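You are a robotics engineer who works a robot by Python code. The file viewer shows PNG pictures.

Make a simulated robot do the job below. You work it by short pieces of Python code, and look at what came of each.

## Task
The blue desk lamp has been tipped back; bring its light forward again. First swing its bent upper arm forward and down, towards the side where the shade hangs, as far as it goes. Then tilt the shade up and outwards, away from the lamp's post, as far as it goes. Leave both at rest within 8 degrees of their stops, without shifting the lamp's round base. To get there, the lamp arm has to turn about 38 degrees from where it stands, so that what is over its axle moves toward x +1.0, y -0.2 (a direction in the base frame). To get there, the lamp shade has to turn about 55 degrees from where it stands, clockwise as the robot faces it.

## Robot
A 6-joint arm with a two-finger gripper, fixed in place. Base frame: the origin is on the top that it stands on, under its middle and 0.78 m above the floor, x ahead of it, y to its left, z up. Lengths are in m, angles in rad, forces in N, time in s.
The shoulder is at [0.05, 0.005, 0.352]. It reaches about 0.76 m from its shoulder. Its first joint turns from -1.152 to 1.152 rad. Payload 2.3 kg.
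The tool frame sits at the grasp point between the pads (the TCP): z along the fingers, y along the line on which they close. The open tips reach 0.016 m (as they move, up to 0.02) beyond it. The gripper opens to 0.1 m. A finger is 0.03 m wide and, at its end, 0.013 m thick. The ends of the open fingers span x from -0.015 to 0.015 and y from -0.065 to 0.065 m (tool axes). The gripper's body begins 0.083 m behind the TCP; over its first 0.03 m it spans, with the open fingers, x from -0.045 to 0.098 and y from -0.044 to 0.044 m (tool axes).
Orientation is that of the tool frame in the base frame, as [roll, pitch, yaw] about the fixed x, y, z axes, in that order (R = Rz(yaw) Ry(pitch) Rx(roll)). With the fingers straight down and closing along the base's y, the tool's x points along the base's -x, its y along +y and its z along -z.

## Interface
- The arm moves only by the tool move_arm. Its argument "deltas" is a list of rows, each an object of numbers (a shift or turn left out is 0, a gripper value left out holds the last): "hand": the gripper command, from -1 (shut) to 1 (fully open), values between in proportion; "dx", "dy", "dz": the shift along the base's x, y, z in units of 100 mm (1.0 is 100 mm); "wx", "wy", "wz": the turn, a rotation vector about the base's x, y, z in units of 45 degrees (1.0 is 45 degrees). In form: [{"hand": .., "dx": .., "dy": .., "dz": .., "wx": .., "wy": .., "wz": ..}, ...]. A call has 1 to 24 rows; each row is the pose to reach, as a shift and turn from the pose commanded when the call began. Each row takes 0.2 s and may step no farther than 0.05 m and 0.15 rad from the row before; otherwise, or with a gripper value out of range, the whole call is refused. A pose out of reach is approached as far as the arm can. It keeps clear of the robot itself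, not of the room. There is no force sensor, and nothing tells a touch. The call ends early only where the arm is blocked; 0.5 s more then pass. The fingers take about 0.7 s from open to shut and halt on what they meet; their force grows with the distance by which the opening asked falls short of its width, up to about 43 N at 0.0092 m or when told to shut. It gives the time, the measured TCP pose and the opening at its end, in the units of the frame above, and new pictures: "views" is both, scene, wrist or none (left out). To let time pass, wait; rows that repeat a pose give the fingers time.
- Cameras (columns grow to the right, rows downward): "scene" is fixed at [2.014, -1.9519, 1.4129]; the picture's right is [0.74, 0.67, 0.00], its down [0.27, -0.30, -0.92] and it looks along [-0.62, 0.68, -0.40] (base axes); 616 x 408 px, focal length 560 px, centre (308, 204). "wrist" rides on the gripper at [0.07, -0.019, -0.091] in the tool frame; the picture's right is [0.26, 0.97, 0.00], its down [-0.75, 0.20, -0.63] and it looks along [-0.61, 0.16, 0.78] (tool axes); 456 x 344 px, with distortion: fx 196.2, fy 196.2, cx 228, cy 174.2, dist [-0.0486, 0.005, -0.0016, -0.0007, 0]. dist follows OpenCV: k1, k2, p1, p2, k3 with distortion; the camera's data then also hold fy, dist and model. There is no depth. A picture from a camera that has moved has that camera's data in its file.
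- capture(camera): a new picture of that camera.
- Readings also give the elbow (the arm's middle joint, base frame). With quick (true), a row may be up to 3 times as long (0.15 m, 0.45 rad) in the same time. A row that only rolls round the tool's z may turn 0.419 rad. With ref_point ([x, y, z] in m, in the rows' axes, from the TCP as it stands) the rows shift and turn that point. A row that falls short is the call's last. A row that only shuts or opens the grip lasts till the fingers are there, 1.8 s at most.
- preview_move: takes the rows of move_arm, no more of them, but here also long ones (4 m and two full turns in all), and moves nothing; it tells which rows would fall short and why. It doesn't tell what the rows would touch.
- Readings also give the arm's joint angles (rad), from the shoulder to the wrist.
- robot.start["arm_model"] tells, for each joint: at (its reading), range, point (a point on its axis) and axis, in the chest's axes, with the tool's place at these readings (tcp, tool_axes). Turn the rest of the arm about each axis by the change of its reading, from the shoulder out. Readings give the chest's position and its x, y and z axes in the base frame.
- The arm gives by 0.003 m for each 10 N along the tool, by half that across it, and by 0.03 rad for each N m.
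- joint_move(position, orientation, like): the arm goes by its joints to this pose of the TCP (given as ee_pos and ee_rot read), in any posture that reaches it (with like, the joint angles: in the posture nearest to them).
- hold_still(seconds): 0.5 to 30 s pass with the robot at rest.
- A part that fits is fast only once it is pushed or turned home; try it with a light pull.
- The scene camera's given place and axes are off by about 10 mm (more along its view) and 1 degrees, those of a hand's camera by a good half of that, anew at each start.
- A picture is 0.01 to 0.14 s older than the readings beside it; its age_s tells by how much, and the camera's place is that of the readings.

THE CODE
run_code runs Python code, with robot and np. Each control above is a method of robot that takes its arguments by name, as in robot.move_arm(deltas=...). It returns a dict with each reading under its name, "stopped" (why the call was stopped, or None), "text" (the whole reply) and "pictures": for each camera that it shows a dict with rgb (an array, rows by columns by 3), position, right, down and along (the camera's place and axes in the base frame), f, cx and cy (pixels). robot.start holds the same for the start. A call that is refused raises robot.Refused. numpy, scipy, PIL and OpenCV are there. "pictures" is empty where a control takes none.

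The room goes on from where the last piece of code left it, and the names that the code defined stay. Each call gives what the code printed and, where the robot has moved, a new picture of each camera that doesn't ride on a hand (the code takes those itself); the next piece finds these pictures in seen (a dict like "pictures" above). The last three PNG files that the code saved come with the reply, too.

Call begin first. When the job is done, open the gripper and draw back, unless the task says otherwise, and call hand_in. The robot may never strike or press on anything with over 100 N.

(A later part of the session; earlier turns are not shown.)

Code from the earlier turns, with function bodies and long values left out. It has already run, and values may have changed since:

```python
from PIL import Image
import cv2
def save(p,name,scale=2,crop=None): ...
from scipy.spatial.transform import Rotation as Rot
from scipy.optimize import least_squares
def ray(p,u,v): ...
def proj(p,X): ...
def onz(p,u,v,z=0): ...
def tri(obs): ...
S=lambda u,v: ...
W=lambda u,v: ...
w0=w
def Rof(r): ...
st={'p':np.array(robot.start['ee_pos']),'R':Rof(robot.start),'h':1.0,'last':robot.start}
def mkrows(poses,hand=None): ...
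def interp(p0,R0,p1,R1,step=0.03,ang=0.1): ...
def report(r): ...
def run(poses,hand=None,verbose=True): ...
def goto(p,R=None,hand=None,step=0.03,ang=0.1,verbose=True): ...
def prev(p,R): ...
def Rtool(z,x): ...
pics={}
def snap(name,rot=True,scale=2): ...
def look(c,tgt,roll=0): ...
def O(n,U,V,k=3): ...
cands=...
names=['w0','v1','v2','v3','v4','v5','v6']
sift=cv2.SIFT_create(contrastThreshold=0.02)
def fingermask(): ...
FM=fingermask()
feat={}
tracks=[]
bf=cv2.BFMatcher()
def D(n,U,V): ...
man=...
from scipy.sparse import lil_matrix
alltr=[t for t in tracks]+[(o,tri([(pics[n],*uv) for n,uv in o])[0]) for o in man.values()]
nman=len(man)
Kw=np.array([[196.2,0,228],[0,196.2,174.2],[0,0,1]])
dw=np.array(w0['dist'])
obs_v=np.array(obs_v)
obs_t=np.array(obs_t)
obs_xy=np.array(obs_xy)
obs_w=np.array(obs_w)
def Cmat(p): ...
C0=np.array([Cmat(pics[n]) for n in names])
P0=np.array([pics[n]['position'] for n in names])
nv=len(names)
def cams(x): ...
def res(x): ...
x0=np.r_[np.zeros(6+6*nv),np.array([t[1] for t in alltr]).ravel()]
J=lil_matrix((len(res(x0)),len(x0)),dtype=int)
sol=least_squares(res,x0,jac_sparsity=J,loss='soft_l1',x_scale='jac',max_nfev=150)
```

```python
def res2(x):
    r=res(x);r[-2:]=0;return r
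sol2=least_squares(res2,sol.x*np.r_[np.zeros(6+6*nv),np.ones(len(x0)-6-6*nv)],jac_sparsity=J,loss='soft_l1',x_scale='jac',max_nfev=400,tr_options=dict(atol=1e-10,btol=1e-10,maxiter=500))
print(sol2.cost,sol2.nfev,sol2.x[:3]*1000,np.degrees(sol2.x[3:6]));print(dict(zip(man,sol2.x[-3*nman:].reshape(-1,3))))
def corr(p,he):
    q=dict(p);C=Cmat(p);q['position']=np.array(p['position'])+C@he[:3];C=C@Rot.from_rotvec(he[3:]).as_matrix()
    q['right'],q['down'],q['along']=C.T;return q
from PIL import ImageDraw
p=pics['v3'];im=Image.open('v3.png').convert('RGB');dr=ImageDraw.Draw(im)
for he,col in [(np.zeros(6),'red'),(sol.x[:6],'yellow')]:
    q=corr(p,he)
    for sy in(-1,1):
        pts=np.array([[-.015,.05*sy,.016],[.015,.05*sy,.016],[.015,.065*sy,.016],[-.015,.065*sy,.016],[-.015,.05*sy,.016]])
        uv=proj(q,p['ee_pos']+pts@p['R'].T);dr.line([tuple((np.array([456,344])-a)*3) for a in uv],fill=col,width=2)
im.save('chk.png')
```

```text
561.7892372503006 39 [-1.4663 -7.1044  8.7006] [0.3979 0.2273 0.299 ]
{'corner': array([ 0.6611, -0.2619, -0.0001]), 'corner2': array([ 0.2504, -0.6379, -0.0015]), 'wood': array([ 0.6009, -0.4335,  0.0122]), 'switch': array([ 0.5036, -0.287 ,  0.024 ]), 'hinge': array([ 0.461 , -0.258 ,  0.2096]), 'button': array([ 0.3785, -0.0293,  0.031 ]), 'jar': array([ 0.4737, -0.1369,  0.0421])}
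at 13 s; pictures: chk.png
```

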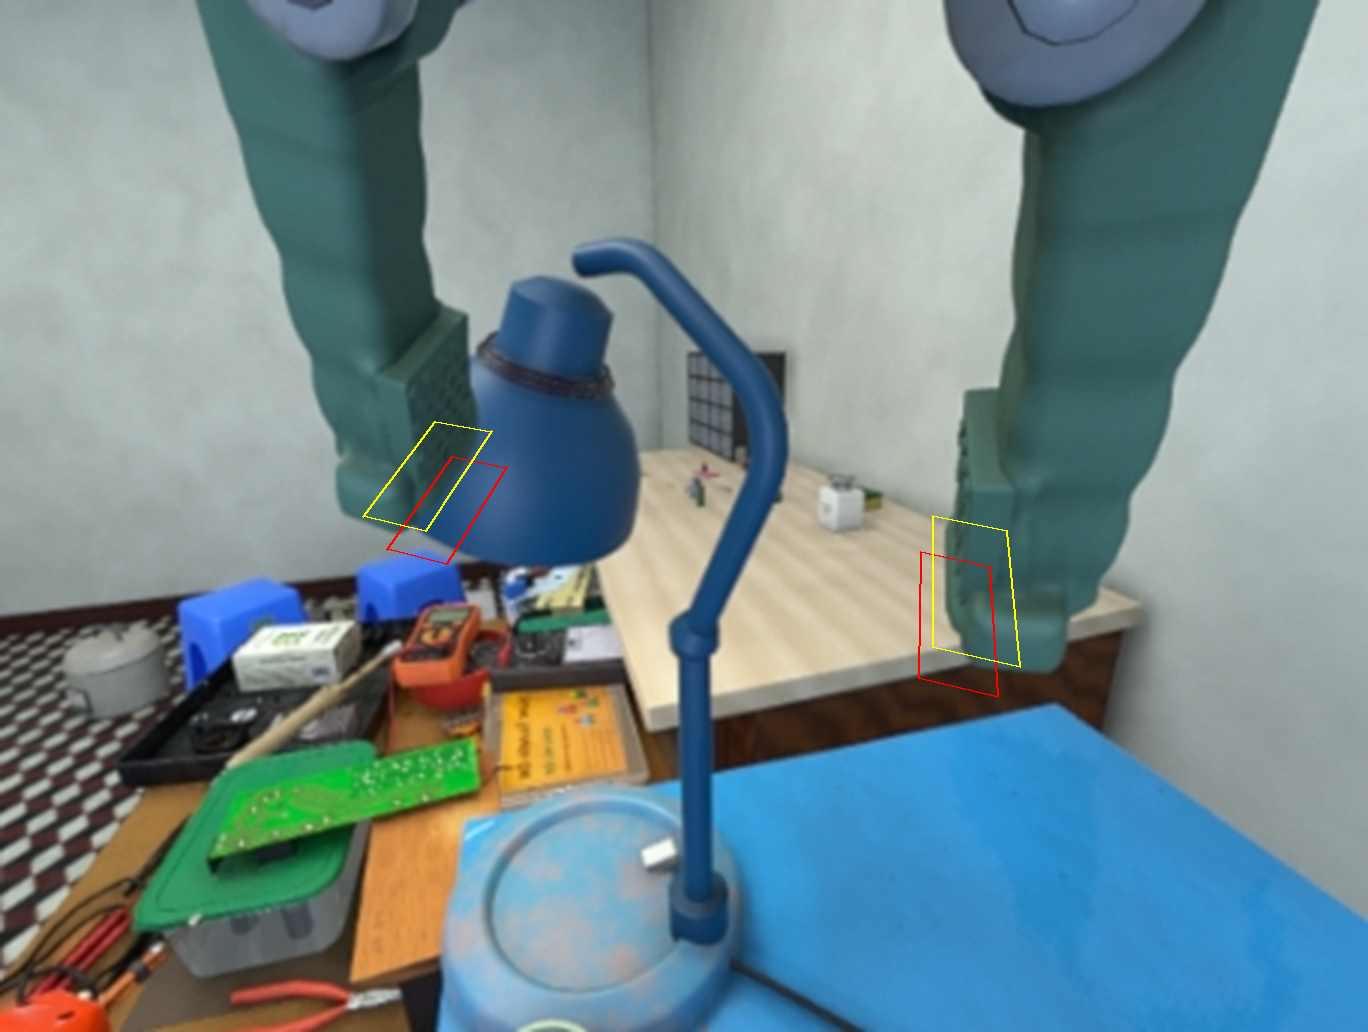

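```python
HE=sol2.x[:6].copy()
Cs,Ps=cams(sol2.x);cp={}
for i,n in enumerate(names):
    q=dict(pics[n]);q['position']=Ps[i];q['right'],q['down'],q['along']=Cs[i].T;cp[n]=q
def plane(x):
    psi,off=x[:2];U=np.array([np.cos(psi),np.sin(psi),0]);A=np.array([-U[1],U[0],0]);return np.array([0.461,-0.258,0])+A*off,U,A
def onplane(p,uv,x):
    O_,U,A=plane(x);o,d=ray(p,*uv);X=o+d*((O_-o)@A)/(d@A);return X
c2=[(709,629),(730,590),(760,535),(787,480),(799,435),(791,395),(765,365),(710,319),(665,279),(635,258),(605,253),(552,254)]
others={'v3':[(715,595),(740,535),(765,480),(769,435),(752,385),(715,337),(672,290),(620,255)],
'v4':[(712,537),(733,480),(732,430),(715,370),(690,305),(672,245)],
'v5':[(678,520),(676,470),(679,420),(682,350),(684,290),(684,245)],
'v6':[(640,523),(618,490),(627,440),(650,385),(680,315),(705,258)],
'v1':[(550,315),(579,280),(572,247),(550,208),(528,170)]}
post={'v2':[(709,700),(709,850)],'v3':[(695,700),(697,860)],'v4':[(694,620),(695,710)],'v5':[(682,610),(683,665)],'v6':[(672,600),(674,660)]}
from scipy.interpolate import CubicSpline
def curve(x):
    X=np.array([onplane(cp['v2'],D('v2',*c)[1],x) for c in c2]);t=np.r_[0,np.cumsum(np.linalg.norm(np.diff(X,axis=0),axis=1))]
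    return CubicSpline(t,X)(np.linspace(0,t[-1],600))
def sd(uv,pt):
    i=min(np.argmin(np.linalg.norm(uv-pt,axis=1)),len(uv)-2);t=uv[i+1]-uv[i];t/=np.linalg.norm(t);e=pt-uv[i];return t[0]*e[1]-t[1]*e[0]
def rs(x):
    Cv=curve(x);r=[]
    for n,pts in others.items():
        uv=proj(cp[n],Cv);r+=[sd(uv,D(n,*c)[1]) for c in pts]
    O_,U,A=plane(x);L=O_+U*x[2]+np.outer(np.linspace(0,.22,200),[0,0,1])
    for n,pts in post.items():
        uv=proj(cp[n],L);r+=[sd(uv,D(n,*c)[1]) for c in pts]
    return np.array(r)
f=least_squares(rs,[-0.2,0,0],diff_step=None,x_scale=[0.1,0.01,0.01]);print(f.x,np.degrees(f.x[0]),np.round(f.fun,1))
PL=f.x;O_,U,A=plane(PL);O_=O_+U*PL[2];Z=np.array([0,0,1.])
loc=lambda X:np.array([(X-O_)@U,(X-O_)@A,X[2]])
wd=lambda u,a,z:O_+U*u+A*a+Z*z
print('O',O_,U,A)
for c in c2: print(c,loc(onplane(cp['v2'],D('v2',*c)[1],PL)))
print('shade pts v2')
for c in [(458,272),(487,265),(555,297),(573,320),(560,380),(568,400),(592,510),(578,595),(265,505)]: print(c,loc(onplane(cp['v2'],D('v2',*c)[1],PL)))
for n,c in [('v2',(709,629)),('v3',(694,634)),('v4',(694,573)),('v1',(523,331))]: print(n,loc(onplane(cp[n],D(n,*c)[1],PL)))
```

```text
[-0.272  -0.0017  0.0005] -15.586190735287913 [ 0.6 -0.2  1.  -0.1 -1.6 -0.8 -0.7 -1.5 -0.5 -0.8 -1.6 -1.6 -1.9 -0.8
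  0.8  0.9  1.2  1.   0.6 -0.7  0.4 -0.   1.6  1.9  1.9  1.6  0.2 -0.1
  0.4  0.3 -0.2  0.4  0.6 -0.5 -0.5 -1.1 -0.8 -0.5 -0.5 -0.3 -0.5]
O [ 0.461  -0.2597  0.    ] [ 0.9632 -0.2687  0.    ] [0.2687 0.9632 0.    ]
(709, 629) [-0.0005  0.      0.2097]
(730, 590) [-0.011   0.      0.2318]
(760, 535) [-0.0252  0.      0.2613]
(787, 480) [-0.0371  0.      0.2889]
(799, 435) [-0.0418  0.      0.3103]
(791, 395) [-0.0375  0.      0.3286]
(765, 365) [-0.0254  0.      0.3419]
(710, 319) [-0.0005 -0.      0.3621]
(665, 279) [0.0194 0.     0.3795]
(635, 258) [0.0327 0.     0.3886]
(605, 253) [0.0461 0.     0.3911]
(552, 254) [0.0703 0.     0.3914]
shade pts v2
(458, 272) [0.1156 0.     0.3852]
(487, 265) [0.1013 0.     0.3877]
(555, 297) [ 0.0701 -0.      0.3729]
(573, 320) [0.0622 0.     0.3627]
(560, 380) [0.07   0.     0.3356]
(568, 400) [0.0667 0.     0.3263]
(592, 510) [0.0578 0.     0.2722]
(578, 595) [0.0677 0.     0.2261]
(265, 505) [0.2396 0.     0.2716]
v2 [-0.0005  0.      0.2097]
v3 [0.001  0.     0.2083]
v4 [0.0049 0.     0.2034]
v1 [0.0028 0.     0.2095]
at 13 s; pictures: none, as the robot has not moved
```

```python
from scipy.ndimage import map_coordinates
base2=np.array([loc(onplane(cp['v2'],D('v2',*c)[1],PL))[[0,2]] for c in c2])
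tt=np.r_[0,np.cumsum(np.linalg.norm(np.diff(base2,axis=0),axis=1))]
tg=CubicSpline(tt,base2)(tt,1);tg/=np.linalg.norm(tg,axis=1)[:,None];nr=np.c_[tg[:,1],-tg[:,0]]
def curve2(x,n=500):
    O1,U1,A1=plane(x);O1=O1+U1*x[2]
    b=CubicSpline(tt,base2+nr*x[4:16,None])(np.linspace(0,tt[-1],n))
    return O1+np.outer(b[:,0],U1)+np.outer(b[:,1],Z), O1+np.outer(np.linspace(0.06,0.19,n),Z)
def samp(p,uv):
    im=np.asarray(p['rgb']).astype(float)
    return np.stack([map_coordinates(im[...,c],[uv[...,1]-0.5,uv[...,0]-0.5],order=3,mode='nearest') for c in range(3)],-1)
def edges(p,C,r,idx,rng=3.0):
    out=[]
    for i in idx:
        t=C[i+1]-C[i-1];v=C[i]-p['position'];nn=np.cross(t,v);nn/=np.linalg.norm(nn)
        for sg in(-1,1):
            a,b=proj(p,[C[i]+nn*sg*r,C[i]+nn*sg*(r+0.001)]);d=(b-a)/np.linalg.norm(b-a)
            ss=np.arange(-rng-1,rng+1.01,0.1);col=samp(p,a+ss[:,None]*d)
            g=np.gradient(col.sum(1),0.1);k=10+np.argmax(g[10:-10])
            if g[k]>45 and 11<k<len(ss)-12 and col[k-10,0]<70: out.append((i,sg,a+ss[k]*d))
    return out
def eres(p,C,r,E):
    if not E: return np.zeros(0)
    i=np.array([e[0] for e in E]);sg=np.array([e[1] for e in E])[:,None];uv=np.array([e[2] for e in E])
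    nn=np.cross(C[i+1]-C[i-1],C[i]-p['position']);nn/=np.linalg.norm(nn,axis=1)[:,None]
    a=proj(p,C[i]+nn*sg*r);t=proj(p,C[i+1]+nn*sg*r)-proj(p,C[i-1]+nn*sg*r);t/=np.linalg.norm(t,axis=1)[:,None]
    e=uv-a;return t[:,0]*e[:,1]-t[:,1]*e[:,0]
x=np.r_[PL,0.0075,np.zeros(12),0.008]
use=['v1','v2','v3','v4','v5','v6','w0']
for cam,lab in[(cp,'BA'),({n:corr(pics[n],HE) for n in use},'HE')]:
  for it in range(3):
    C,Pp=curve2(x);E={n:(edges(cam[n],C,x[3],range(40,490,8)),edges(cam[n],Pp,x[16],range(10,490,25))) for n in use}
    def rr(x):
        C,Pp=curve2(x);return np.concatenate([np.r_[eres(cam[n],C,x[3],E[n][0]),eres(cam[n],Pp,x[16],E[n][1])] for n in use]+[x[4:16]/0.01])
    f=least_squares(rr,x,loss='soft_l1',f_scale=0.3,x_scale=0.01);x=f.x
  C,Pp=curve2(x)
  print(lab,np.degrees(x[0]),x*1000,np.median(np.abs(f.fun)))
  for n in use: print(n,len(E[n][0]),len(E[n][1]),np.round([np.median(eres(cam[n],C,x[3],E[n][0])),np.median(eres(cam[n],Pp,x[16],E[n][1]))],2))
  if lab=='BA': xBA=x.copy()
```

```text
BA -14.45403320531636 [-252.2705   -1.2314    0.0071    7.5693    1.6909    0.6564    1.2932
    0.2697    0.4937    1.1531    1.0126    0.3848    0.5367    0.8647
    0.6304    2.0029    8.1041] 0.29387667637276355
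v1 85 39 [0.4 0.2]
v2 108 33 [0.08 0.3 ]
v3 94 27 [-0.32 -0.5 ]
v4 69 40 [-0.5 -0.7]
v5 55 39 [ 0.1 -0.1]
v6 62 40 [ 0.21 -0.  ]
w0 64 36 [ 0.  -0.1]
HE -15.383508822750771 [-268.4929   -1.223     0.5393    7.5712    0.4424    0.4892    1.0295
   -0.0684    0.0375    0.766     1.0133    0.5833    0.847     1.5314
    1.7678    2.182     8.1088] 0.49930153754840745
v1 86 38 [0.71 0.7 ]
v2 107 32 [0.19 1.  ]
v3 97 27 [-0.2 -0.5]
v4 70 40 [-0.4  -0.75]
v5 57 39 [ 0.51 -0.1 ]
v6 64 40 [0.7 0.2]
w0 64 36 [-0.28 -0.59]
at 13 s; pictures: none, as the robot has not moved
```

```python
x=xBA;O_,U,A=plane(x);O_=O_+U*x[2]
C,Pp=curve2(x);Cl=np.array([loc(c) for c in C])
for i in range(0,500,25): print(i,Cl[i],np.round(np.degrees(np.arctan2(*(Cl[i+5]-Cl[i])[[2,0]])),1))
H=wd(0,0,0.2095);print(H,U,A)
def Rpitch(deg): # fingers point forward, deg below the horizontal
    t=np.radians(deg);z=U*np.cos(t)-Z*np.sin(t);return np.stack([np.cross(A,z),A,z],1)
G=C[345];Rg=Rpitch(50);print(loc(G))
pre=G-Rg[:,2]*0.07
def arc(p,R,c,deg0,deg1,step=2):
    n=int(np.ceil(abs(deg1-deg0)/step));out=[]
    for d in np.linspace(deg0,deg1,n+1)[1:]:
        Q=Rot.from_rotvec(A*np.radians(d)).as_matrix();out.append((c+Q@(p-c),Q@R))
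    return out
ps=interp(st['p'],st['R'],pre,Rg,0.08,0.25)+[(G,Rg)]+arc(G,Rg,H,0,42,6)
print(robot.preview_move(deltas=mkrows(ps))['text']);print(pre,st['p'])
```

```text
0 [0.001  0.     0.2104] 121.1
25 [-0.0053  0.      0.2217] 117.0
50 [-0.011  -0.      0.2334] 114.7
75 [-0.0163 -0.      0.2452] 114.1
100 [-0.0217 -0.      0.257 ] 115.3
125 [-0.0274  0.      0.2686] 116.8
150 [-0.0331  0.      0.2802] 114.6
175 [-0.038   0.      0.2922] 108.1
200 [-0.0411 -0.      0.3048] 95.1
225 [-0.0405 -0.      0.3175] 76.0
250 [-0.0357 -0.      0.3293] 54.9
275 [-0.0274  0.      0.3388] 42.6
300 [-0.0177 -0.      0.3473] 40.1
325 [-0.0077  0.      0.3556] 39.7
350 [0.0022 0.     0.364 ] 40.8
375 [ 0.0119 -0.      0.3724] 40.7
400 [ 0.0219 -0.      0.3808] 37.8
425 [ 0.0326 -0.      0.3876] 20.8
450 [0.045  0.     0.3904] 2.6
475 [0.0582 0.     0.3902] -4.0
[ 0.4607 -0.2592  0.2095] [ 0.9683 -0.2496  0.    ] [0.2496 0.9683 0.    ]
[ 0.0002 -0.      0.3623]
would fall short: row 9, 10, 11 (row 9: the arm is stretched; short by 0.006 m and 0.035 rad; no clear posture reaches the last pose from here)
[ 0.4173 -0.248   0.4159] [ 0.3237 -0.3086  0.4325]
at 13 s; pictures: scene
```

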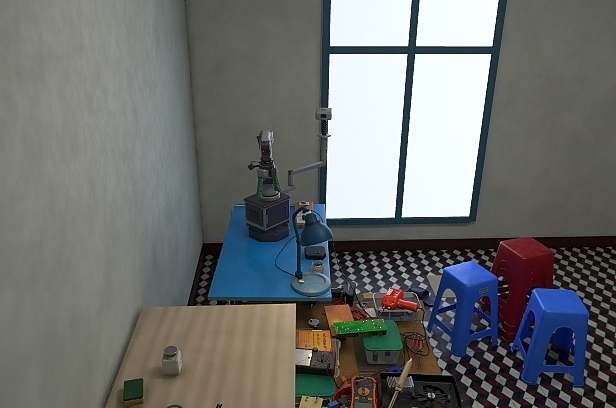

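```python
am=robot.start['arm_model'];chest=np.array([0,0,0.352])
ji=[0,1,3,4,5,6]
def fk(q):
    T=np.eye(4);pts=[]
    for k,j in enumerate(ji):
        pt=np.array(am['point'][j]);ax=np.array(am['axis'][j]);ax=ax/np.linalg.norm(ax)
        pts.append(T[:3,:3]@pt+T[:3,3]+chest)
        M=np.eye(4);M[:3,:3]=Rot.from_rotvec(ax*(q[k]-am['at'][j])).as_matrix();M[:3,3]=pt-M[:3,:3]@pt;T=T@M
    return T[:3,:3]@np.array(am['tcp'])+T[:3,3]+chest,T[:3,:3]@np.array(am['tool_axes']).T,pts
lo=np.array([am['range'][j][0] for j in ji]);hi=np.array([am['range'][j][1] for j in ji])
def ik(p,R,q0):
    def r(q):
        a,b,_=fk(q);return np.r_[a-p,0.2*Rot.from_matrix(b@R.T).as_rotvec()]
    f=least_squares(r,np.clip(q0,lo+1e-4,hi-1e-4),bounds=(lo,hi));return f.x,np.linalg.norm(f.fun)
def qnow(): return np.array(st['last']['joint angles'])[ji]
print(fk(qnow())[0],st['last']['ee_pos'])
for pit in (25,32):
    Rg=Rpitch(pit);pre=G-Rg[:,2]*0.07
    ps=interp(st['p'],st['R'],pre,Rg,0.08,0.25)+[(G,Rg)]+arc(G,Rg,H,0,42,7)
    print(pit,robot.preview_move(deltas=mkrows(ps))['text']);q=qnow()
    for p,R in ps:
        q,e=ik(p,R,q);print(np.round(q,2),round(e,4))
```

```text
[ 0.3215 -0.3099  0.4313] [0.3209, -0.31, 0.4308]
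25 every row is in reach
[ 0.8   0.3   1.37  0.18  1.28 -0.8 ] 0.0
[ 0.81  0.18  1.64  0.36  0.97 -0.88] 0.0
[ 0.81  0.1   1.88  0.65  0.67 -1.09] 0.0
[ 0.79  0.07  2.11  1.3   0.46 -1.67] 0.0
[ 0.74  0.1   2.3   2.2   0.56 -2.5 ] 0.0
[ 0.66  0.33  2.12  2.39  0.55 -2.64] 0.0
[ 0.62  0.36  1.96  2.03  0.35 -2.26] 0.0
[ 0.59  0.42  1.78  1.27  0.28 -1.48] 0.0
[ 0.57  0.5   1.58  0.61  0.38 -0.81] 0.0
[ 0.54  0.6   1.36  0.32  0.58 -0.5 ] 0.0
[ 0.52  0.74  1.09  0.18  0.82 -0.36] 0.0
[ 0.5   0.93  0.72  0.11  1.11 -0.28] 0.0
32 would fall short: row 12 (row 12: the arm is stretched; short by 0.005 m and 0.035 rad; no clear posture reaches the last pose from here; it does with the tool turned by [-0.07, -0.262, 0.0] rad about the base axes)
[ 0.79  0.32  1.33  0.16  1.31 -0.78] 0.0
[ 0.79  0.21  1.57  0.3   1.03 -0.82] 0.0
[ 0.78  0.13  1.79  0.51  0.75 -0.94] 0.0
[ 0.76  0.08  2.    0.91  0.5  -1.26] 0.0
[ 0.72  0.08  2.18  1.75  0.4  -2.03] 0.0
[ 0.64  0.31  2.04  2.06  0.37 -2.3 ] 0.0
[ 0.61  0.36  1.86  1.34  0.28 -1.56] 0.0
[ 0.58  0.44  1.66  0.65  0.38 -0.86] 0.0
[ 0.55  0.54  1.44  0.34  0.57 -0.53] 0.0
[ 0.53  0.67  1.18  0.19  0.8  -0.38] 0.0
[ 0.51  0.84  0.84  0.11  1.08 -0.29] 0.0
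[ 0.49  1.16  0.19  0.07  1.5  -0.23] 0.0049
at 13 s; pictures: scene
```

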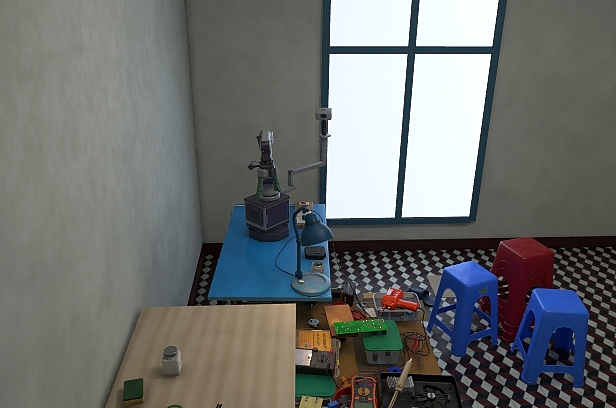

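```python
G=C[325].copy();Rg=Rpitch(28);pre=G-Rg[:,2]*0.06
ps=interp(st['p'],st['R'],pre,Rg,0.08,0.25)+[(G,Rg)]+arc(G,Rg,H,0,42,7)
print(robot.preview_move(deltas=mkrows(ps))['text'])
goto(pre,Rg,hand=0.0,step=0.02,ang=0.05)
def settle(t=0.6):
    r=robot.hold_still(seconds=t);st['last']=r;report(r);return r
settle()
def overlay(name,curves,scale=3,crop=None,out=None,cam=None):
    q=corr(pics[name],HE) if cam is None else cam
    im=Image.fromarray(np.asarray(q['rgb']).astype(np.uint8)).resize((456*scale,344*scale),Image.LANCZOS).rotate(180);dr=ImageDraw.Draw(im)
    for cv,col in curves:
        uv=(np.array([456,344])-proj(q,cv))*scale
        if len(uv)==1: dr.ellipse([uv[0,0]-3,uv[0,1]-3,uv[0,0]+3,uv[0,1]+3],outline=col)
        else: dr.line([tuple(a) for a in uv],fill=col,width=1)
    if crop: im=im.crop(crop)
    im.save(out or name+'.png')
snap('g0');overlay('g0',[(C,'yellow'),(Pp,'yellow'),(G[None],'red'),(np.array(st['last']['ee_pos'])[None],'white')])
```

```text
every row is in reach
t 18.3 pos [0.4021, -0.2451, 0.382] err mm [ 0.2 -1.1 -1.8] rot err deg [ 0.1  -0.02 -0.07] w 0.0503 q [0.731, 0.119, 0.0, 2.278, 2.131, 0.501, -2.431] stopped None
t 18.9 pos [0.402, -0.2454, 0.3819] err mm [ 0.1 -1.4 -1.9] rot err deg [ 0.12 -0.03 -0.07] w 0.0503 q [0.731, 0.119, 0.0, 2.278, 2.129, 0.503, -2.429] stopped None
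at 19 s; pictures: scene, g0.png
```

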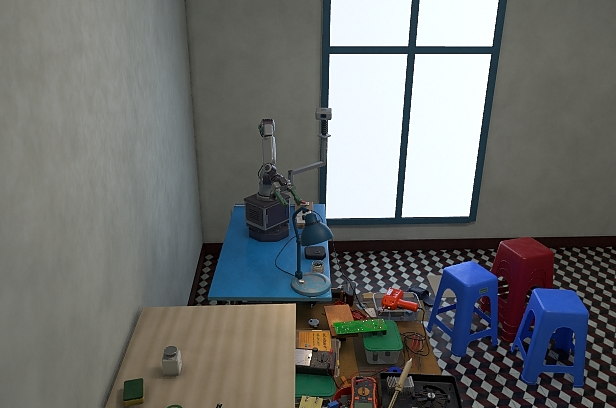

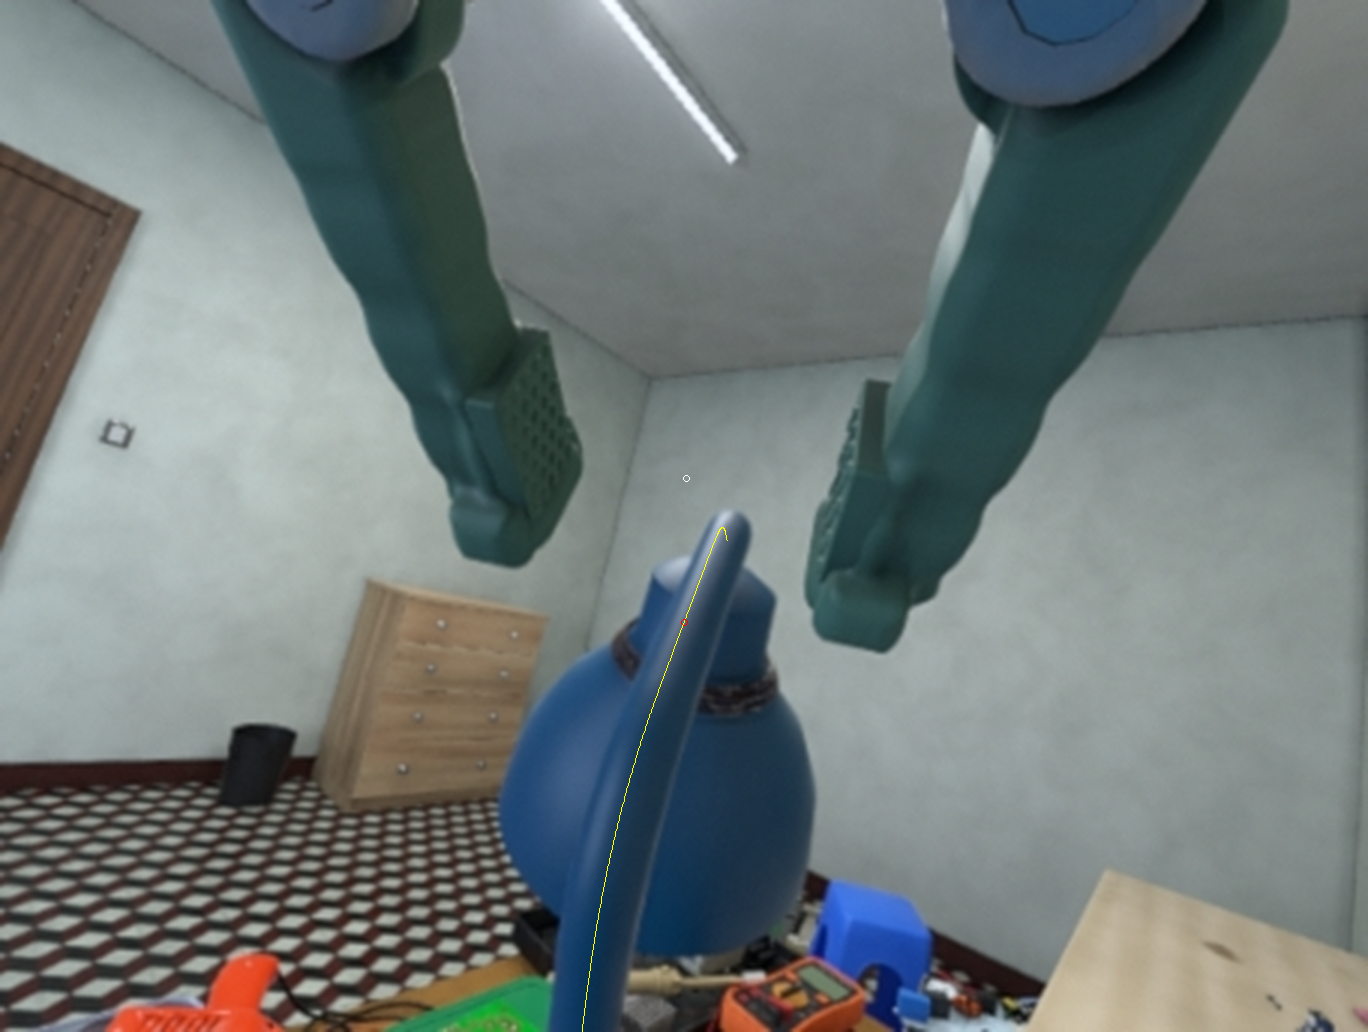

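```python
sref=robot.capture(camera='scene')['pictures']['scene']
goto(G-A*0.001,Rg,step=0.01,ang=0.05);settle()
snap('g1');overlay('g1',[(C,'yellow'),(Pp,'yellow'),(G[None],'red'),(np.array(st['last']['ee_pos'])[None],'white')])
print(loc(np.array(st['last']['ee_pos'])))
```

```text
t 20.6 pos [0.4532, -0.2595, 0.3542] err mm [ 0.2 -1.3 -1.4] rot err deg [ 0.12 -0.03 -0.07] w 0.0503 q [0.665, 0.323, 0.0, 2.129, 2.311, 0.503, -2.578] stopped None
t 21.2 pos [0.453, -0.2593, 0.3543] err mm [ 0.  -1.1 -1.3] rot err deg [ 0.12 -0.03 -0.07] w 0.0503 q [0.665, 0.323, 0.0, 2.129, 2.311, 0.503, -2.578] stopped None
[-0.0074 -0.002   0.3543]
at 21 s; pictures: scene, g1.png
```

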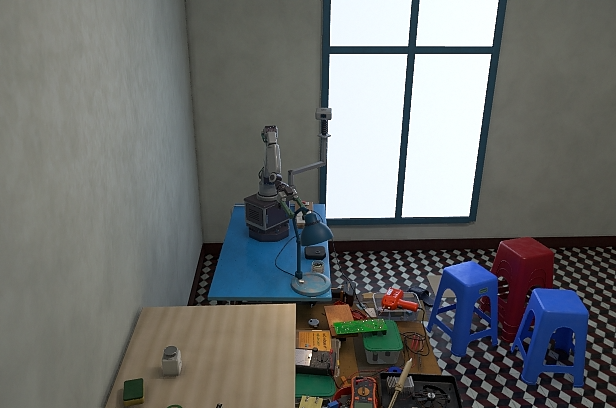

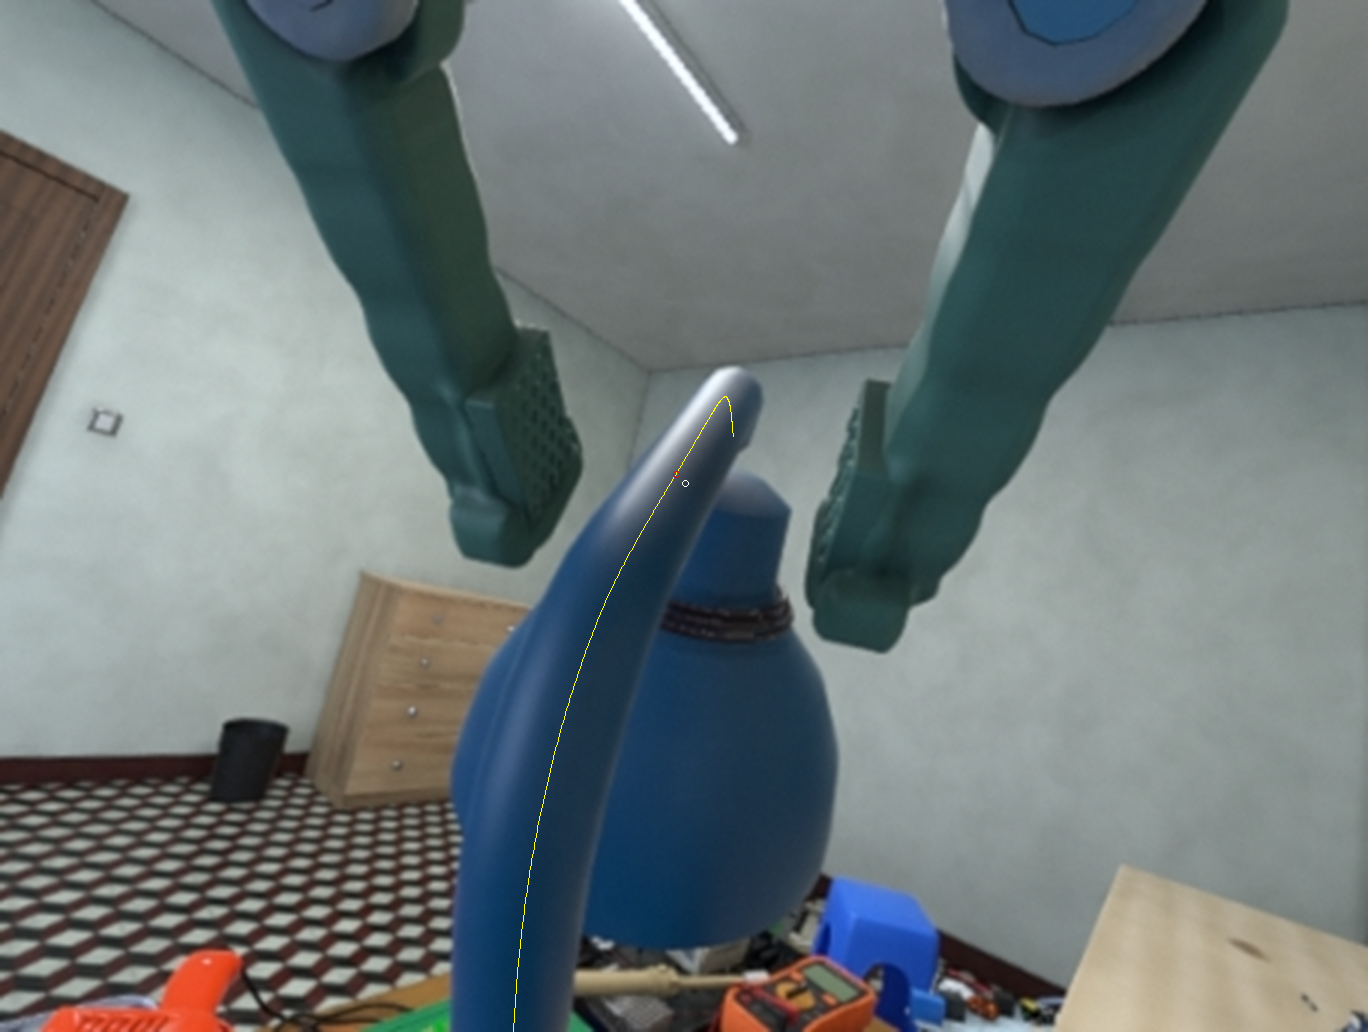

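```python
def grip(h,n=4):
    return run([(st['p'],st['R'])]*n,hand=h)
goto(G+A*0.0,Rg);grip(-0.56);settle()
snap('g2');overlay('g2',[(C,'yellow'),(G[None],'red'),(np.array(st['last']['ee_pos'])[None],'white')])
def shift(a,b,box):
    x0,y0,x1,y1=box
    ga=cv2.GaussianBlur(np.asarray(a['rgb']).astype(np.float32),(0,0),0.7);gb=cv2.GaussianBlur(np.asarray(b['rgb']).astype(np.float32),(0,0),0.7)
    yy,xx=np.mgrid[y0:y1,x0:x1]
    def r(t):
        return np.concatenate([(map_coordinates(gb[...,c],[yy+t[1],xx+t[0]],order=1)*t[2]-ga[y0:y1,x0:x1,c]).ravel() for c in range(3)])
    return np.round(least_squares(r,[0.01,0.01,1],loss='soft_l1',f_scale=5,diff_step=None).x[:2],2)
def basechk(png=None):
    s=robot.capture(camera='scene')['pictures']['scene']
    print('base px',shift(sref,s,(289,276,326,297)),'post',shift(sref,s,(294,252,304,278)),'ref',shift(sref,s,(205,280,270,304)))
    if png: save(s,png,6,(250,150,370,310))
    return s
basechk();
```

```text
t 21.7 pos [0.452, -0.2572, 0.3548] err mm [-1.2  0.1 -0.8] rot err deg [ 0.12 -0.03 -0.07] w 0.0503 q [0.661, 0.318, 0.0, 2.133, 2.313, 0.499, -2.578] stopped None
t 22.9 pos [0.4519, -0.2572, 0.3547] err mm [-1.3  0.1 -0.9] rot err deg [ 0.12 -0.03 -0.07] w 0.0223 q [0.661, 0.318, 0.0, 2.133, 2.313, 0.499, -2.578] stopped None
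t 23.5 pos [0.4519, -0.2572, 0.3547] err mm [-1.3  0.1 -0.9] rot err deg [ 0.12 -0.03 -0.07] w 0.0223 q [0.661, 0.318, 0.0, 2.133, 2.313, 0.499, -2.578] stopped None
base px [0.01 0.01] post [-0.    0.01] ref [0. 0.]
at 24 s; pictures: scene, g2.png
```

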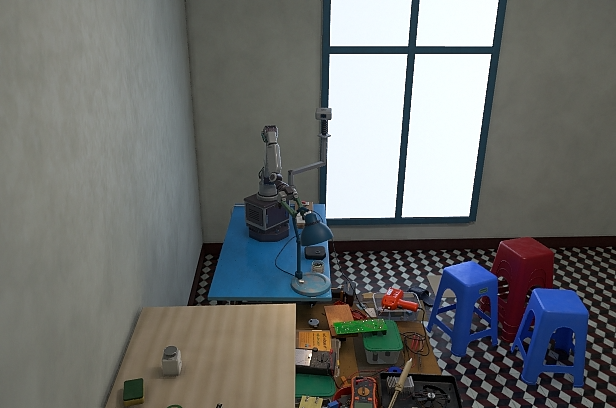

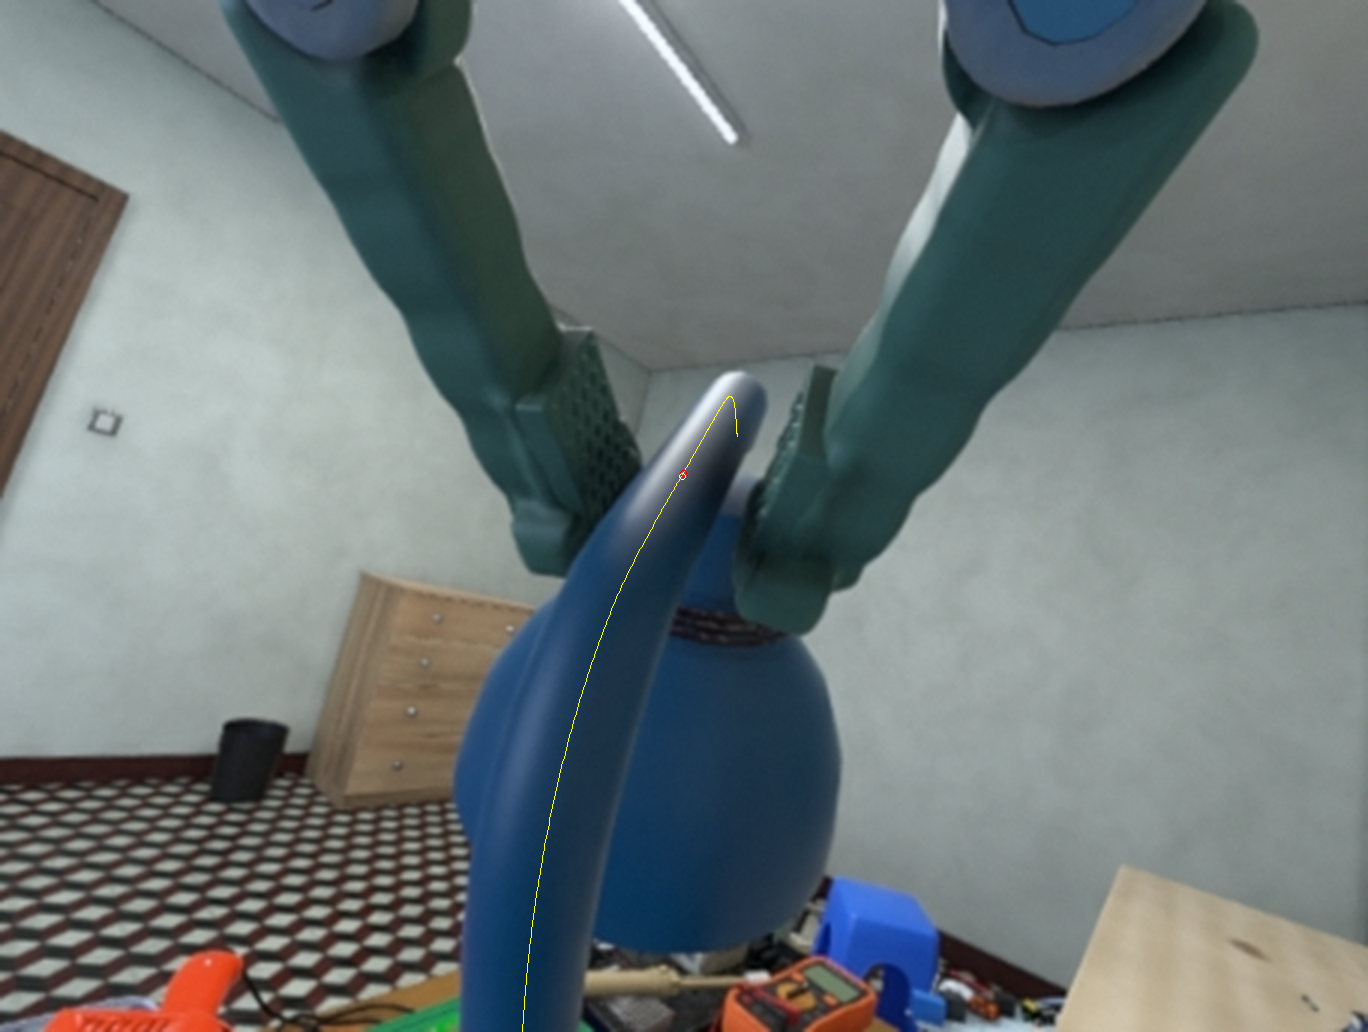

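```python
grip(-0.72);grip(-1.0);settle();basechk();snap('g3')
p_g,R_g=st['p'].copy(),st['R'].copy();ang=0
def swing(to,step=1.0):
    global ang
    run(arc(p_g,R_g,H,ang,to,step),verbose=False);ang=to;r=settle(0.5)
    e=np.array(r['ee_pos'])-H;e0=p_g-H
    print('cmd',to,'pos angle',round(np.degrees(np.arctan2(e@U,e[2])-np.arctan2(e0@U,e0[2])),2),'lat',round(e@A*1000,1))
swing(6);basechk('s.png');snap('g4')
```

```text
t 24.7 pos [0.4519, -0.2574, 0.3547] err mm [-1.3 -0.1 -0.9] rot err deg [ 0.12 -0.03 -0.07] w 0.0145 q [0.663, 0.318, 0.0, 2.131, 2.313, 0.499, -2.576] stopped None
t 25.9 pos [0.4528, -0.2573, 0.3526] err mm [-0.4 -0.  -3. ] rot err deg [0.32 0.4  0.14] w 0.0093 q [0.661, 0.325, 0.0, 2.131, 2.313, 0.497, -2.58] stopped None
t 26.5 pos [0.453, -0.2578, 0.3527] err mm [-0.2 -0.5 -2.9] rot err deg [0.25 0.36 0.15] w 0.0093 q [0.661, 0.326, 0.0, 2.129, 2.311, 0.497, -2.578] stopped None
base px [-0.31 -0.08] post [-0.22 -0.07] ref [-0.01  0.  ]
t 28.5 pos [0.4661, -0.2615, 0.3573] err mm [-1.9 -0.4  1.7] rot err deg [-0.26 -0.44 -0.07] w 0.0088 q [0.637, 0.332, 0.0, 2.0, 1.976, 0.346, -2.218] stopped None
cmd 6 pos angle 5.28 lat -0.9
base px [-0.62 -0.22] post [-0.4  -0.61] ref [0. 0.]
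at 28 s; pictures: scene, g3.png, s.png, g4.png
```

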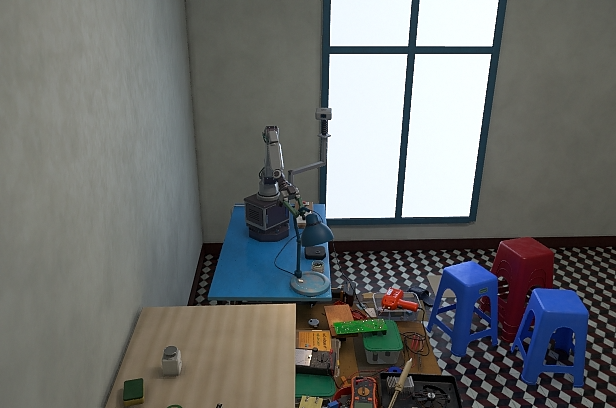

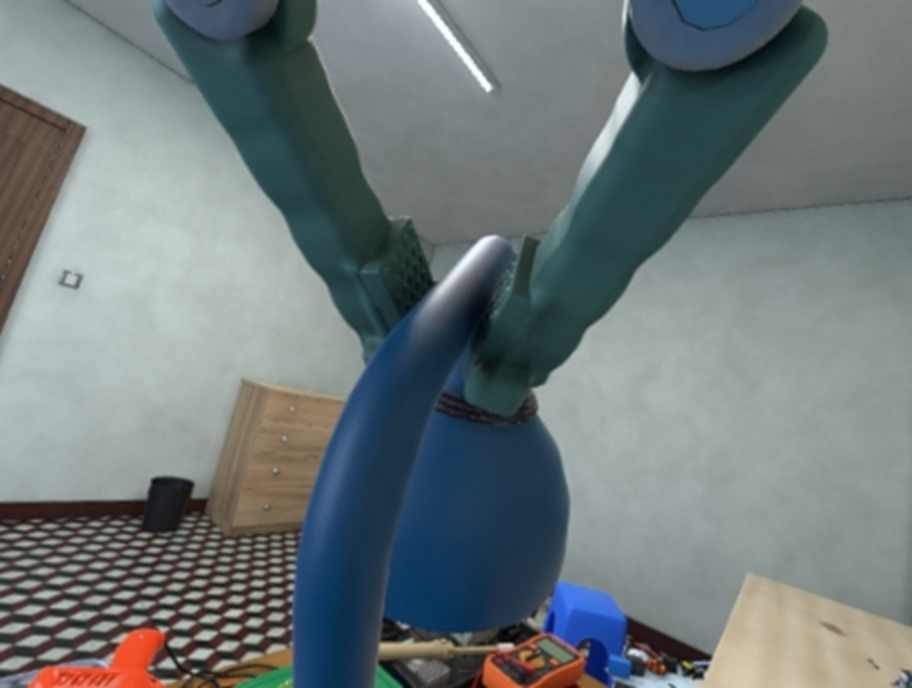

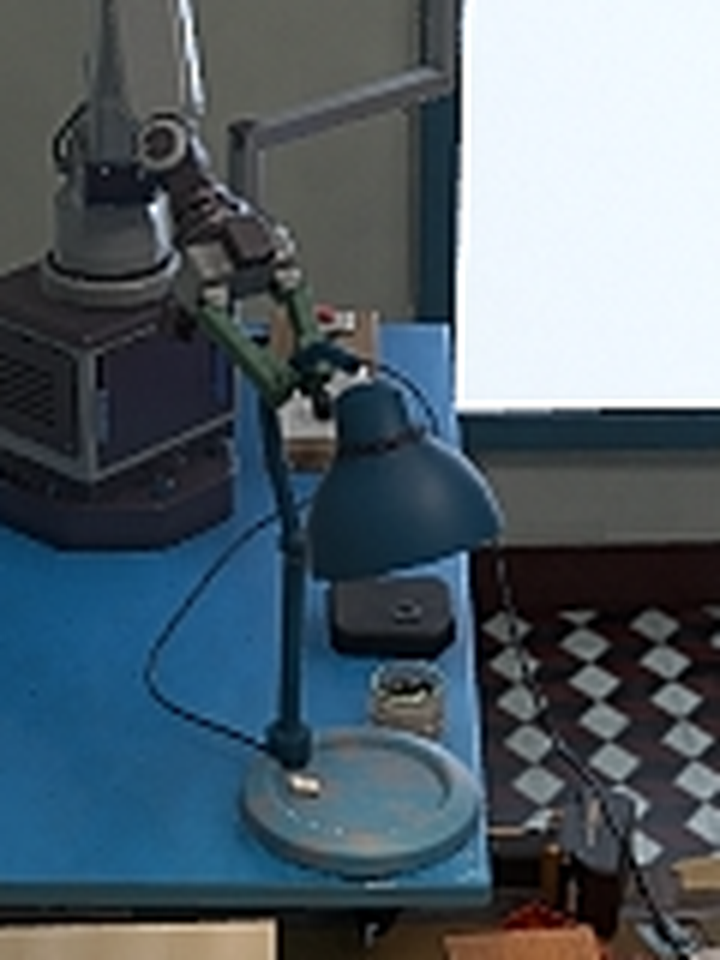

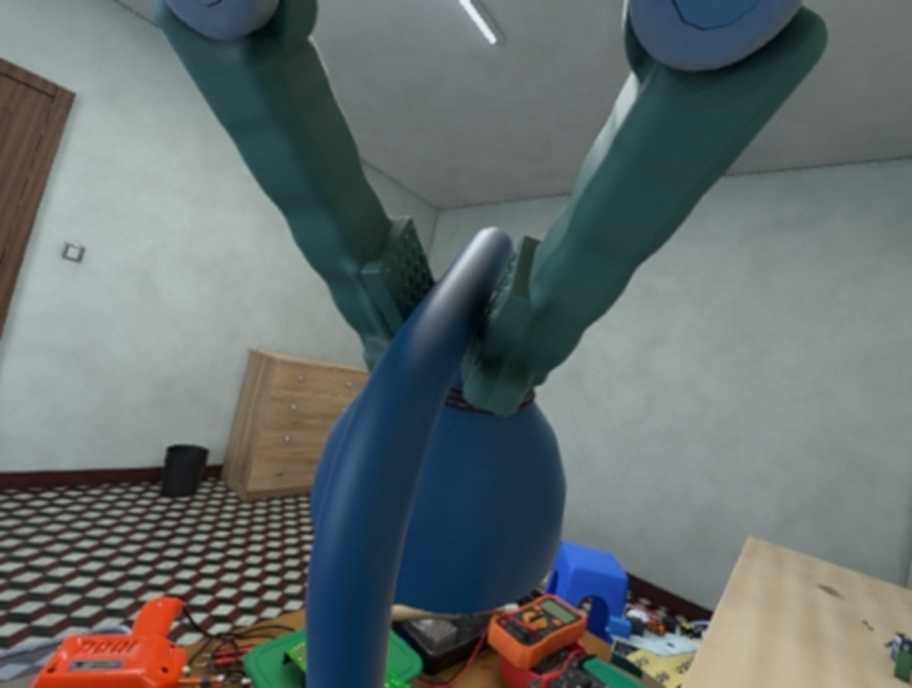

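```python
def fit_tube(views,x0=(0,0,0,0),idx=range(40,490,6),free=(0,1,2,3),rng=4.0,show=None):
    # x: angle about hinge (rad), shifts u, a, z
    x=np.array(x0,float);free=list(free)
    def cv(x): return H+(C-H)@Rot.from_rotvec(A*x[0]).as_matrix().T+U*x[1]+A*x[2]+Z*x[3]
    cam={n:corr(pics[n],HE) for n in views}
    for it in range(5):
        E={n:edges(cam[n],cv(x),0.00757,idx,rng) for n in views}
        def rr(y):
            xx=x.copy();xx[free]=y
            return np.concatenate([eres(cam[n],cv(xx),0.00757,E[n]) for n in views]+[xx[1:]/0.01])
        f=least_squares(rr,x[free],loss='soft_l1',f_scale=0.3,x_scale=0.01);x[free]=f.x
    print(views,'angle',round(np.degrees(x[0]),2),'shift mm',np.round(x[1:]*1000,1),'n',[len(E[n]) for n in views],'med',round(np.median(np.abs(f.fun)),2))
    return x,cv(x)
for n in ['g2','g3','g4']:
    xx,cc=fit_tube([n],x0=(0.04 if n=='g4' else 0,0,0,0),idx=range(150,440,4))
overlay('g4',[(cc,'yellow'),(C,'red')])
s=basechk()
a=np.asarray(sref['rgb'])[230:305,280:340];b=np.asarray(s['rgb'])[230:305,280:340]
Image.fromarray(np.hstack([a,b]).astype(np.uint8)).resize((1320,825),Image.BICUBIC).save('cmp.png')
print('collar',shift(sref,s,(294,270,304,279)),'switch',shift(sref,s,(297,278,305,285)),'front',shift(sref,s,(318,278,334,295)),'hinge',shift(sref,s,(294,236,301,246)))
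```

```text
['g2'] angle 8.75 shift mm [-15.9  -0.9   1.9] n [34] med 0.3
['g3'] angle 15.66 shift mm [-70.7  -5.6  -5.1] n [22] med 0.46
['g4'] angle 6.95 shift mm [-20.6  -3.9  -0.8] n [30] med 0.86
base px [-0.58 -0.19] post [-0.33 -0.47] ref [0. 0.]
collar [-0.66 -0.94] switch [-0.71 -0.73] front [-0.02 -0.02] hinge [ 0.29 -0.53]
at 28 s; pictures: g4.png, cmp.png
```

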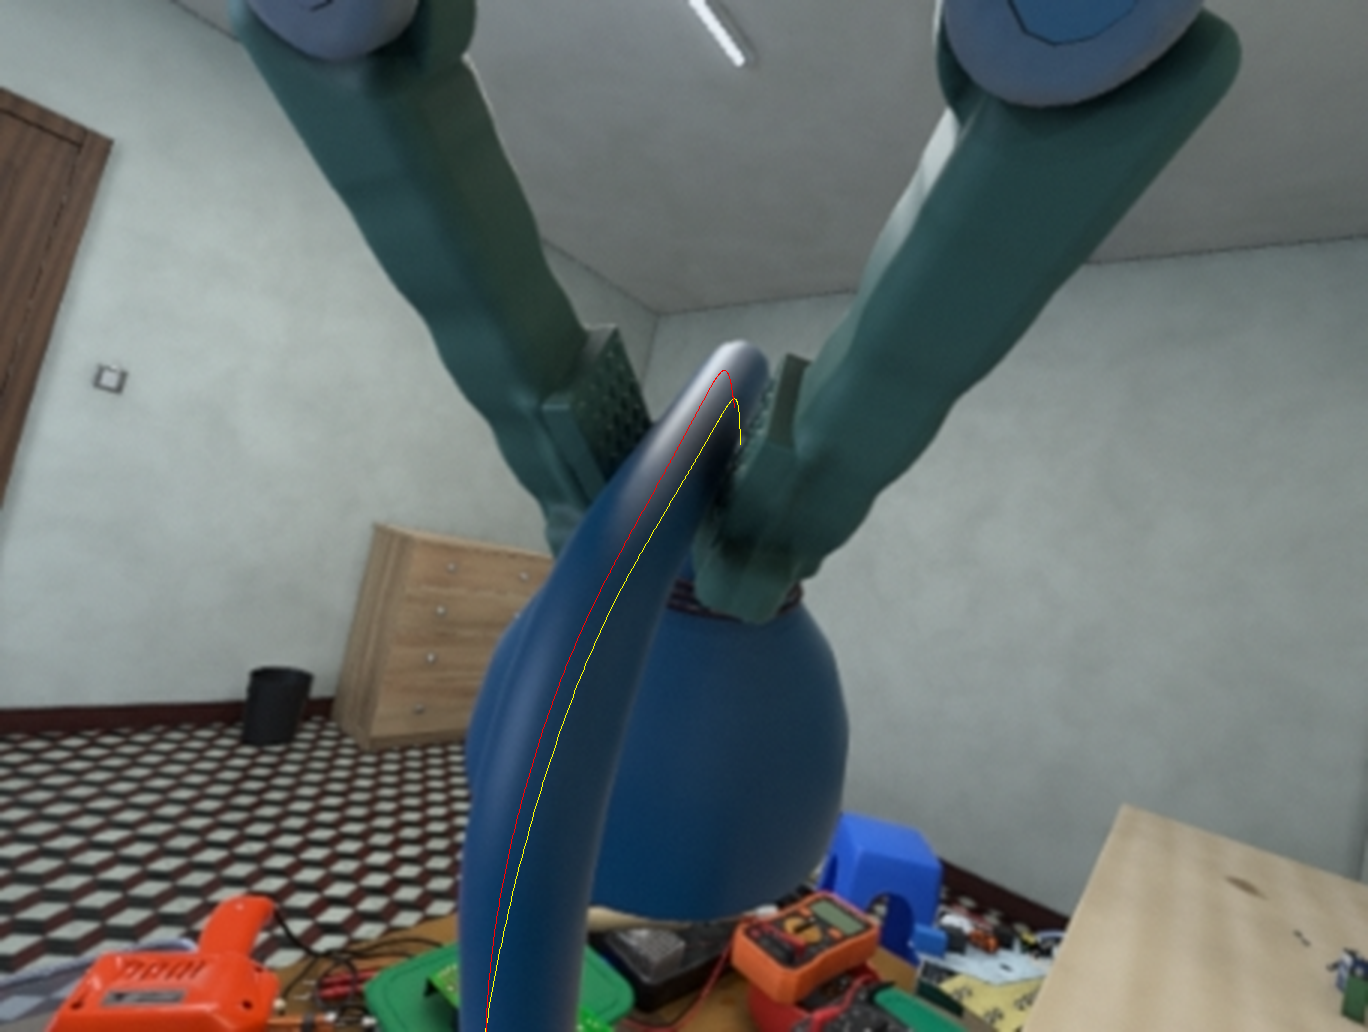

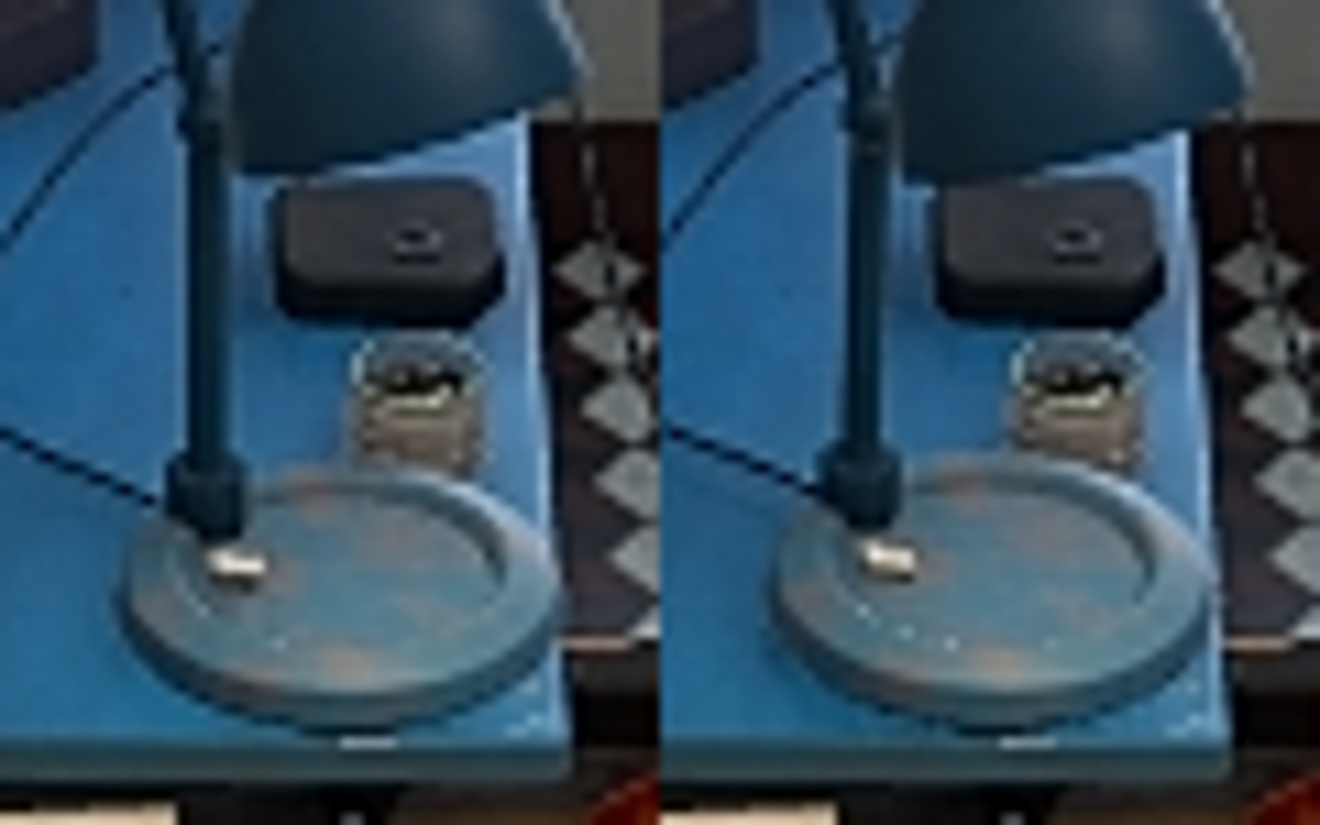

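```python
def basechk(png=None):
    s=robot.capture(camera='scene')['pictures']['scene']
    print('base',shift(sref,s,(289,276,326,297)),'collar',shift(sref,s,(294,270,304,279)),'switch',shift(sref,s,(297,278,305,285)),'post',shift(sref,s,(294,252,304,266)))
    if png: save(s,png,6,(250,150,370,310))
    return s
basechk()
for a in (4.5,3.0):
    swing(a,0.75);basechk()
```

```text
base [-0.56 -0.19] collar [-0.58 -0.94] switch [-0.71 -0.58] post [-0.17 -0.2 ]
t 29.8 pos [0.4636, -0.2603, 0.3565] err mm [-0.7 -0.2  0.7] rot err deg [ 0.06  0.02 -0.23] w 0.0088 q [0.641, 0.33, 0.0, 2.028, 2.072, 0.372, -2.316] stopped None
cmd 4.5 pos angle 4.24 lat -0.3
base [-0.67 -0.19] collar [-0.63 -0.72] switch [-0.81 -0.38] post [-0.32 -0.03]
t 30.9 pos [0.4599, -0.2595, 0.3541] err mm [-0.7 -0.3 -1.7] rot err deg [ 0.16  0.3  -0.06] w 0.0088 q [0.646, 0.326, 0.0, 2.061, 2.164, 0.403, -2.414] stopped None
cmd 3.0 pos angle 2.76 lat -0.5
base [-0.7  -0.13] collar [-0.65 -0.47] switch [-0.9  -0.45] post [-0.52  0.69]
at 31 s; pictures: scene
```

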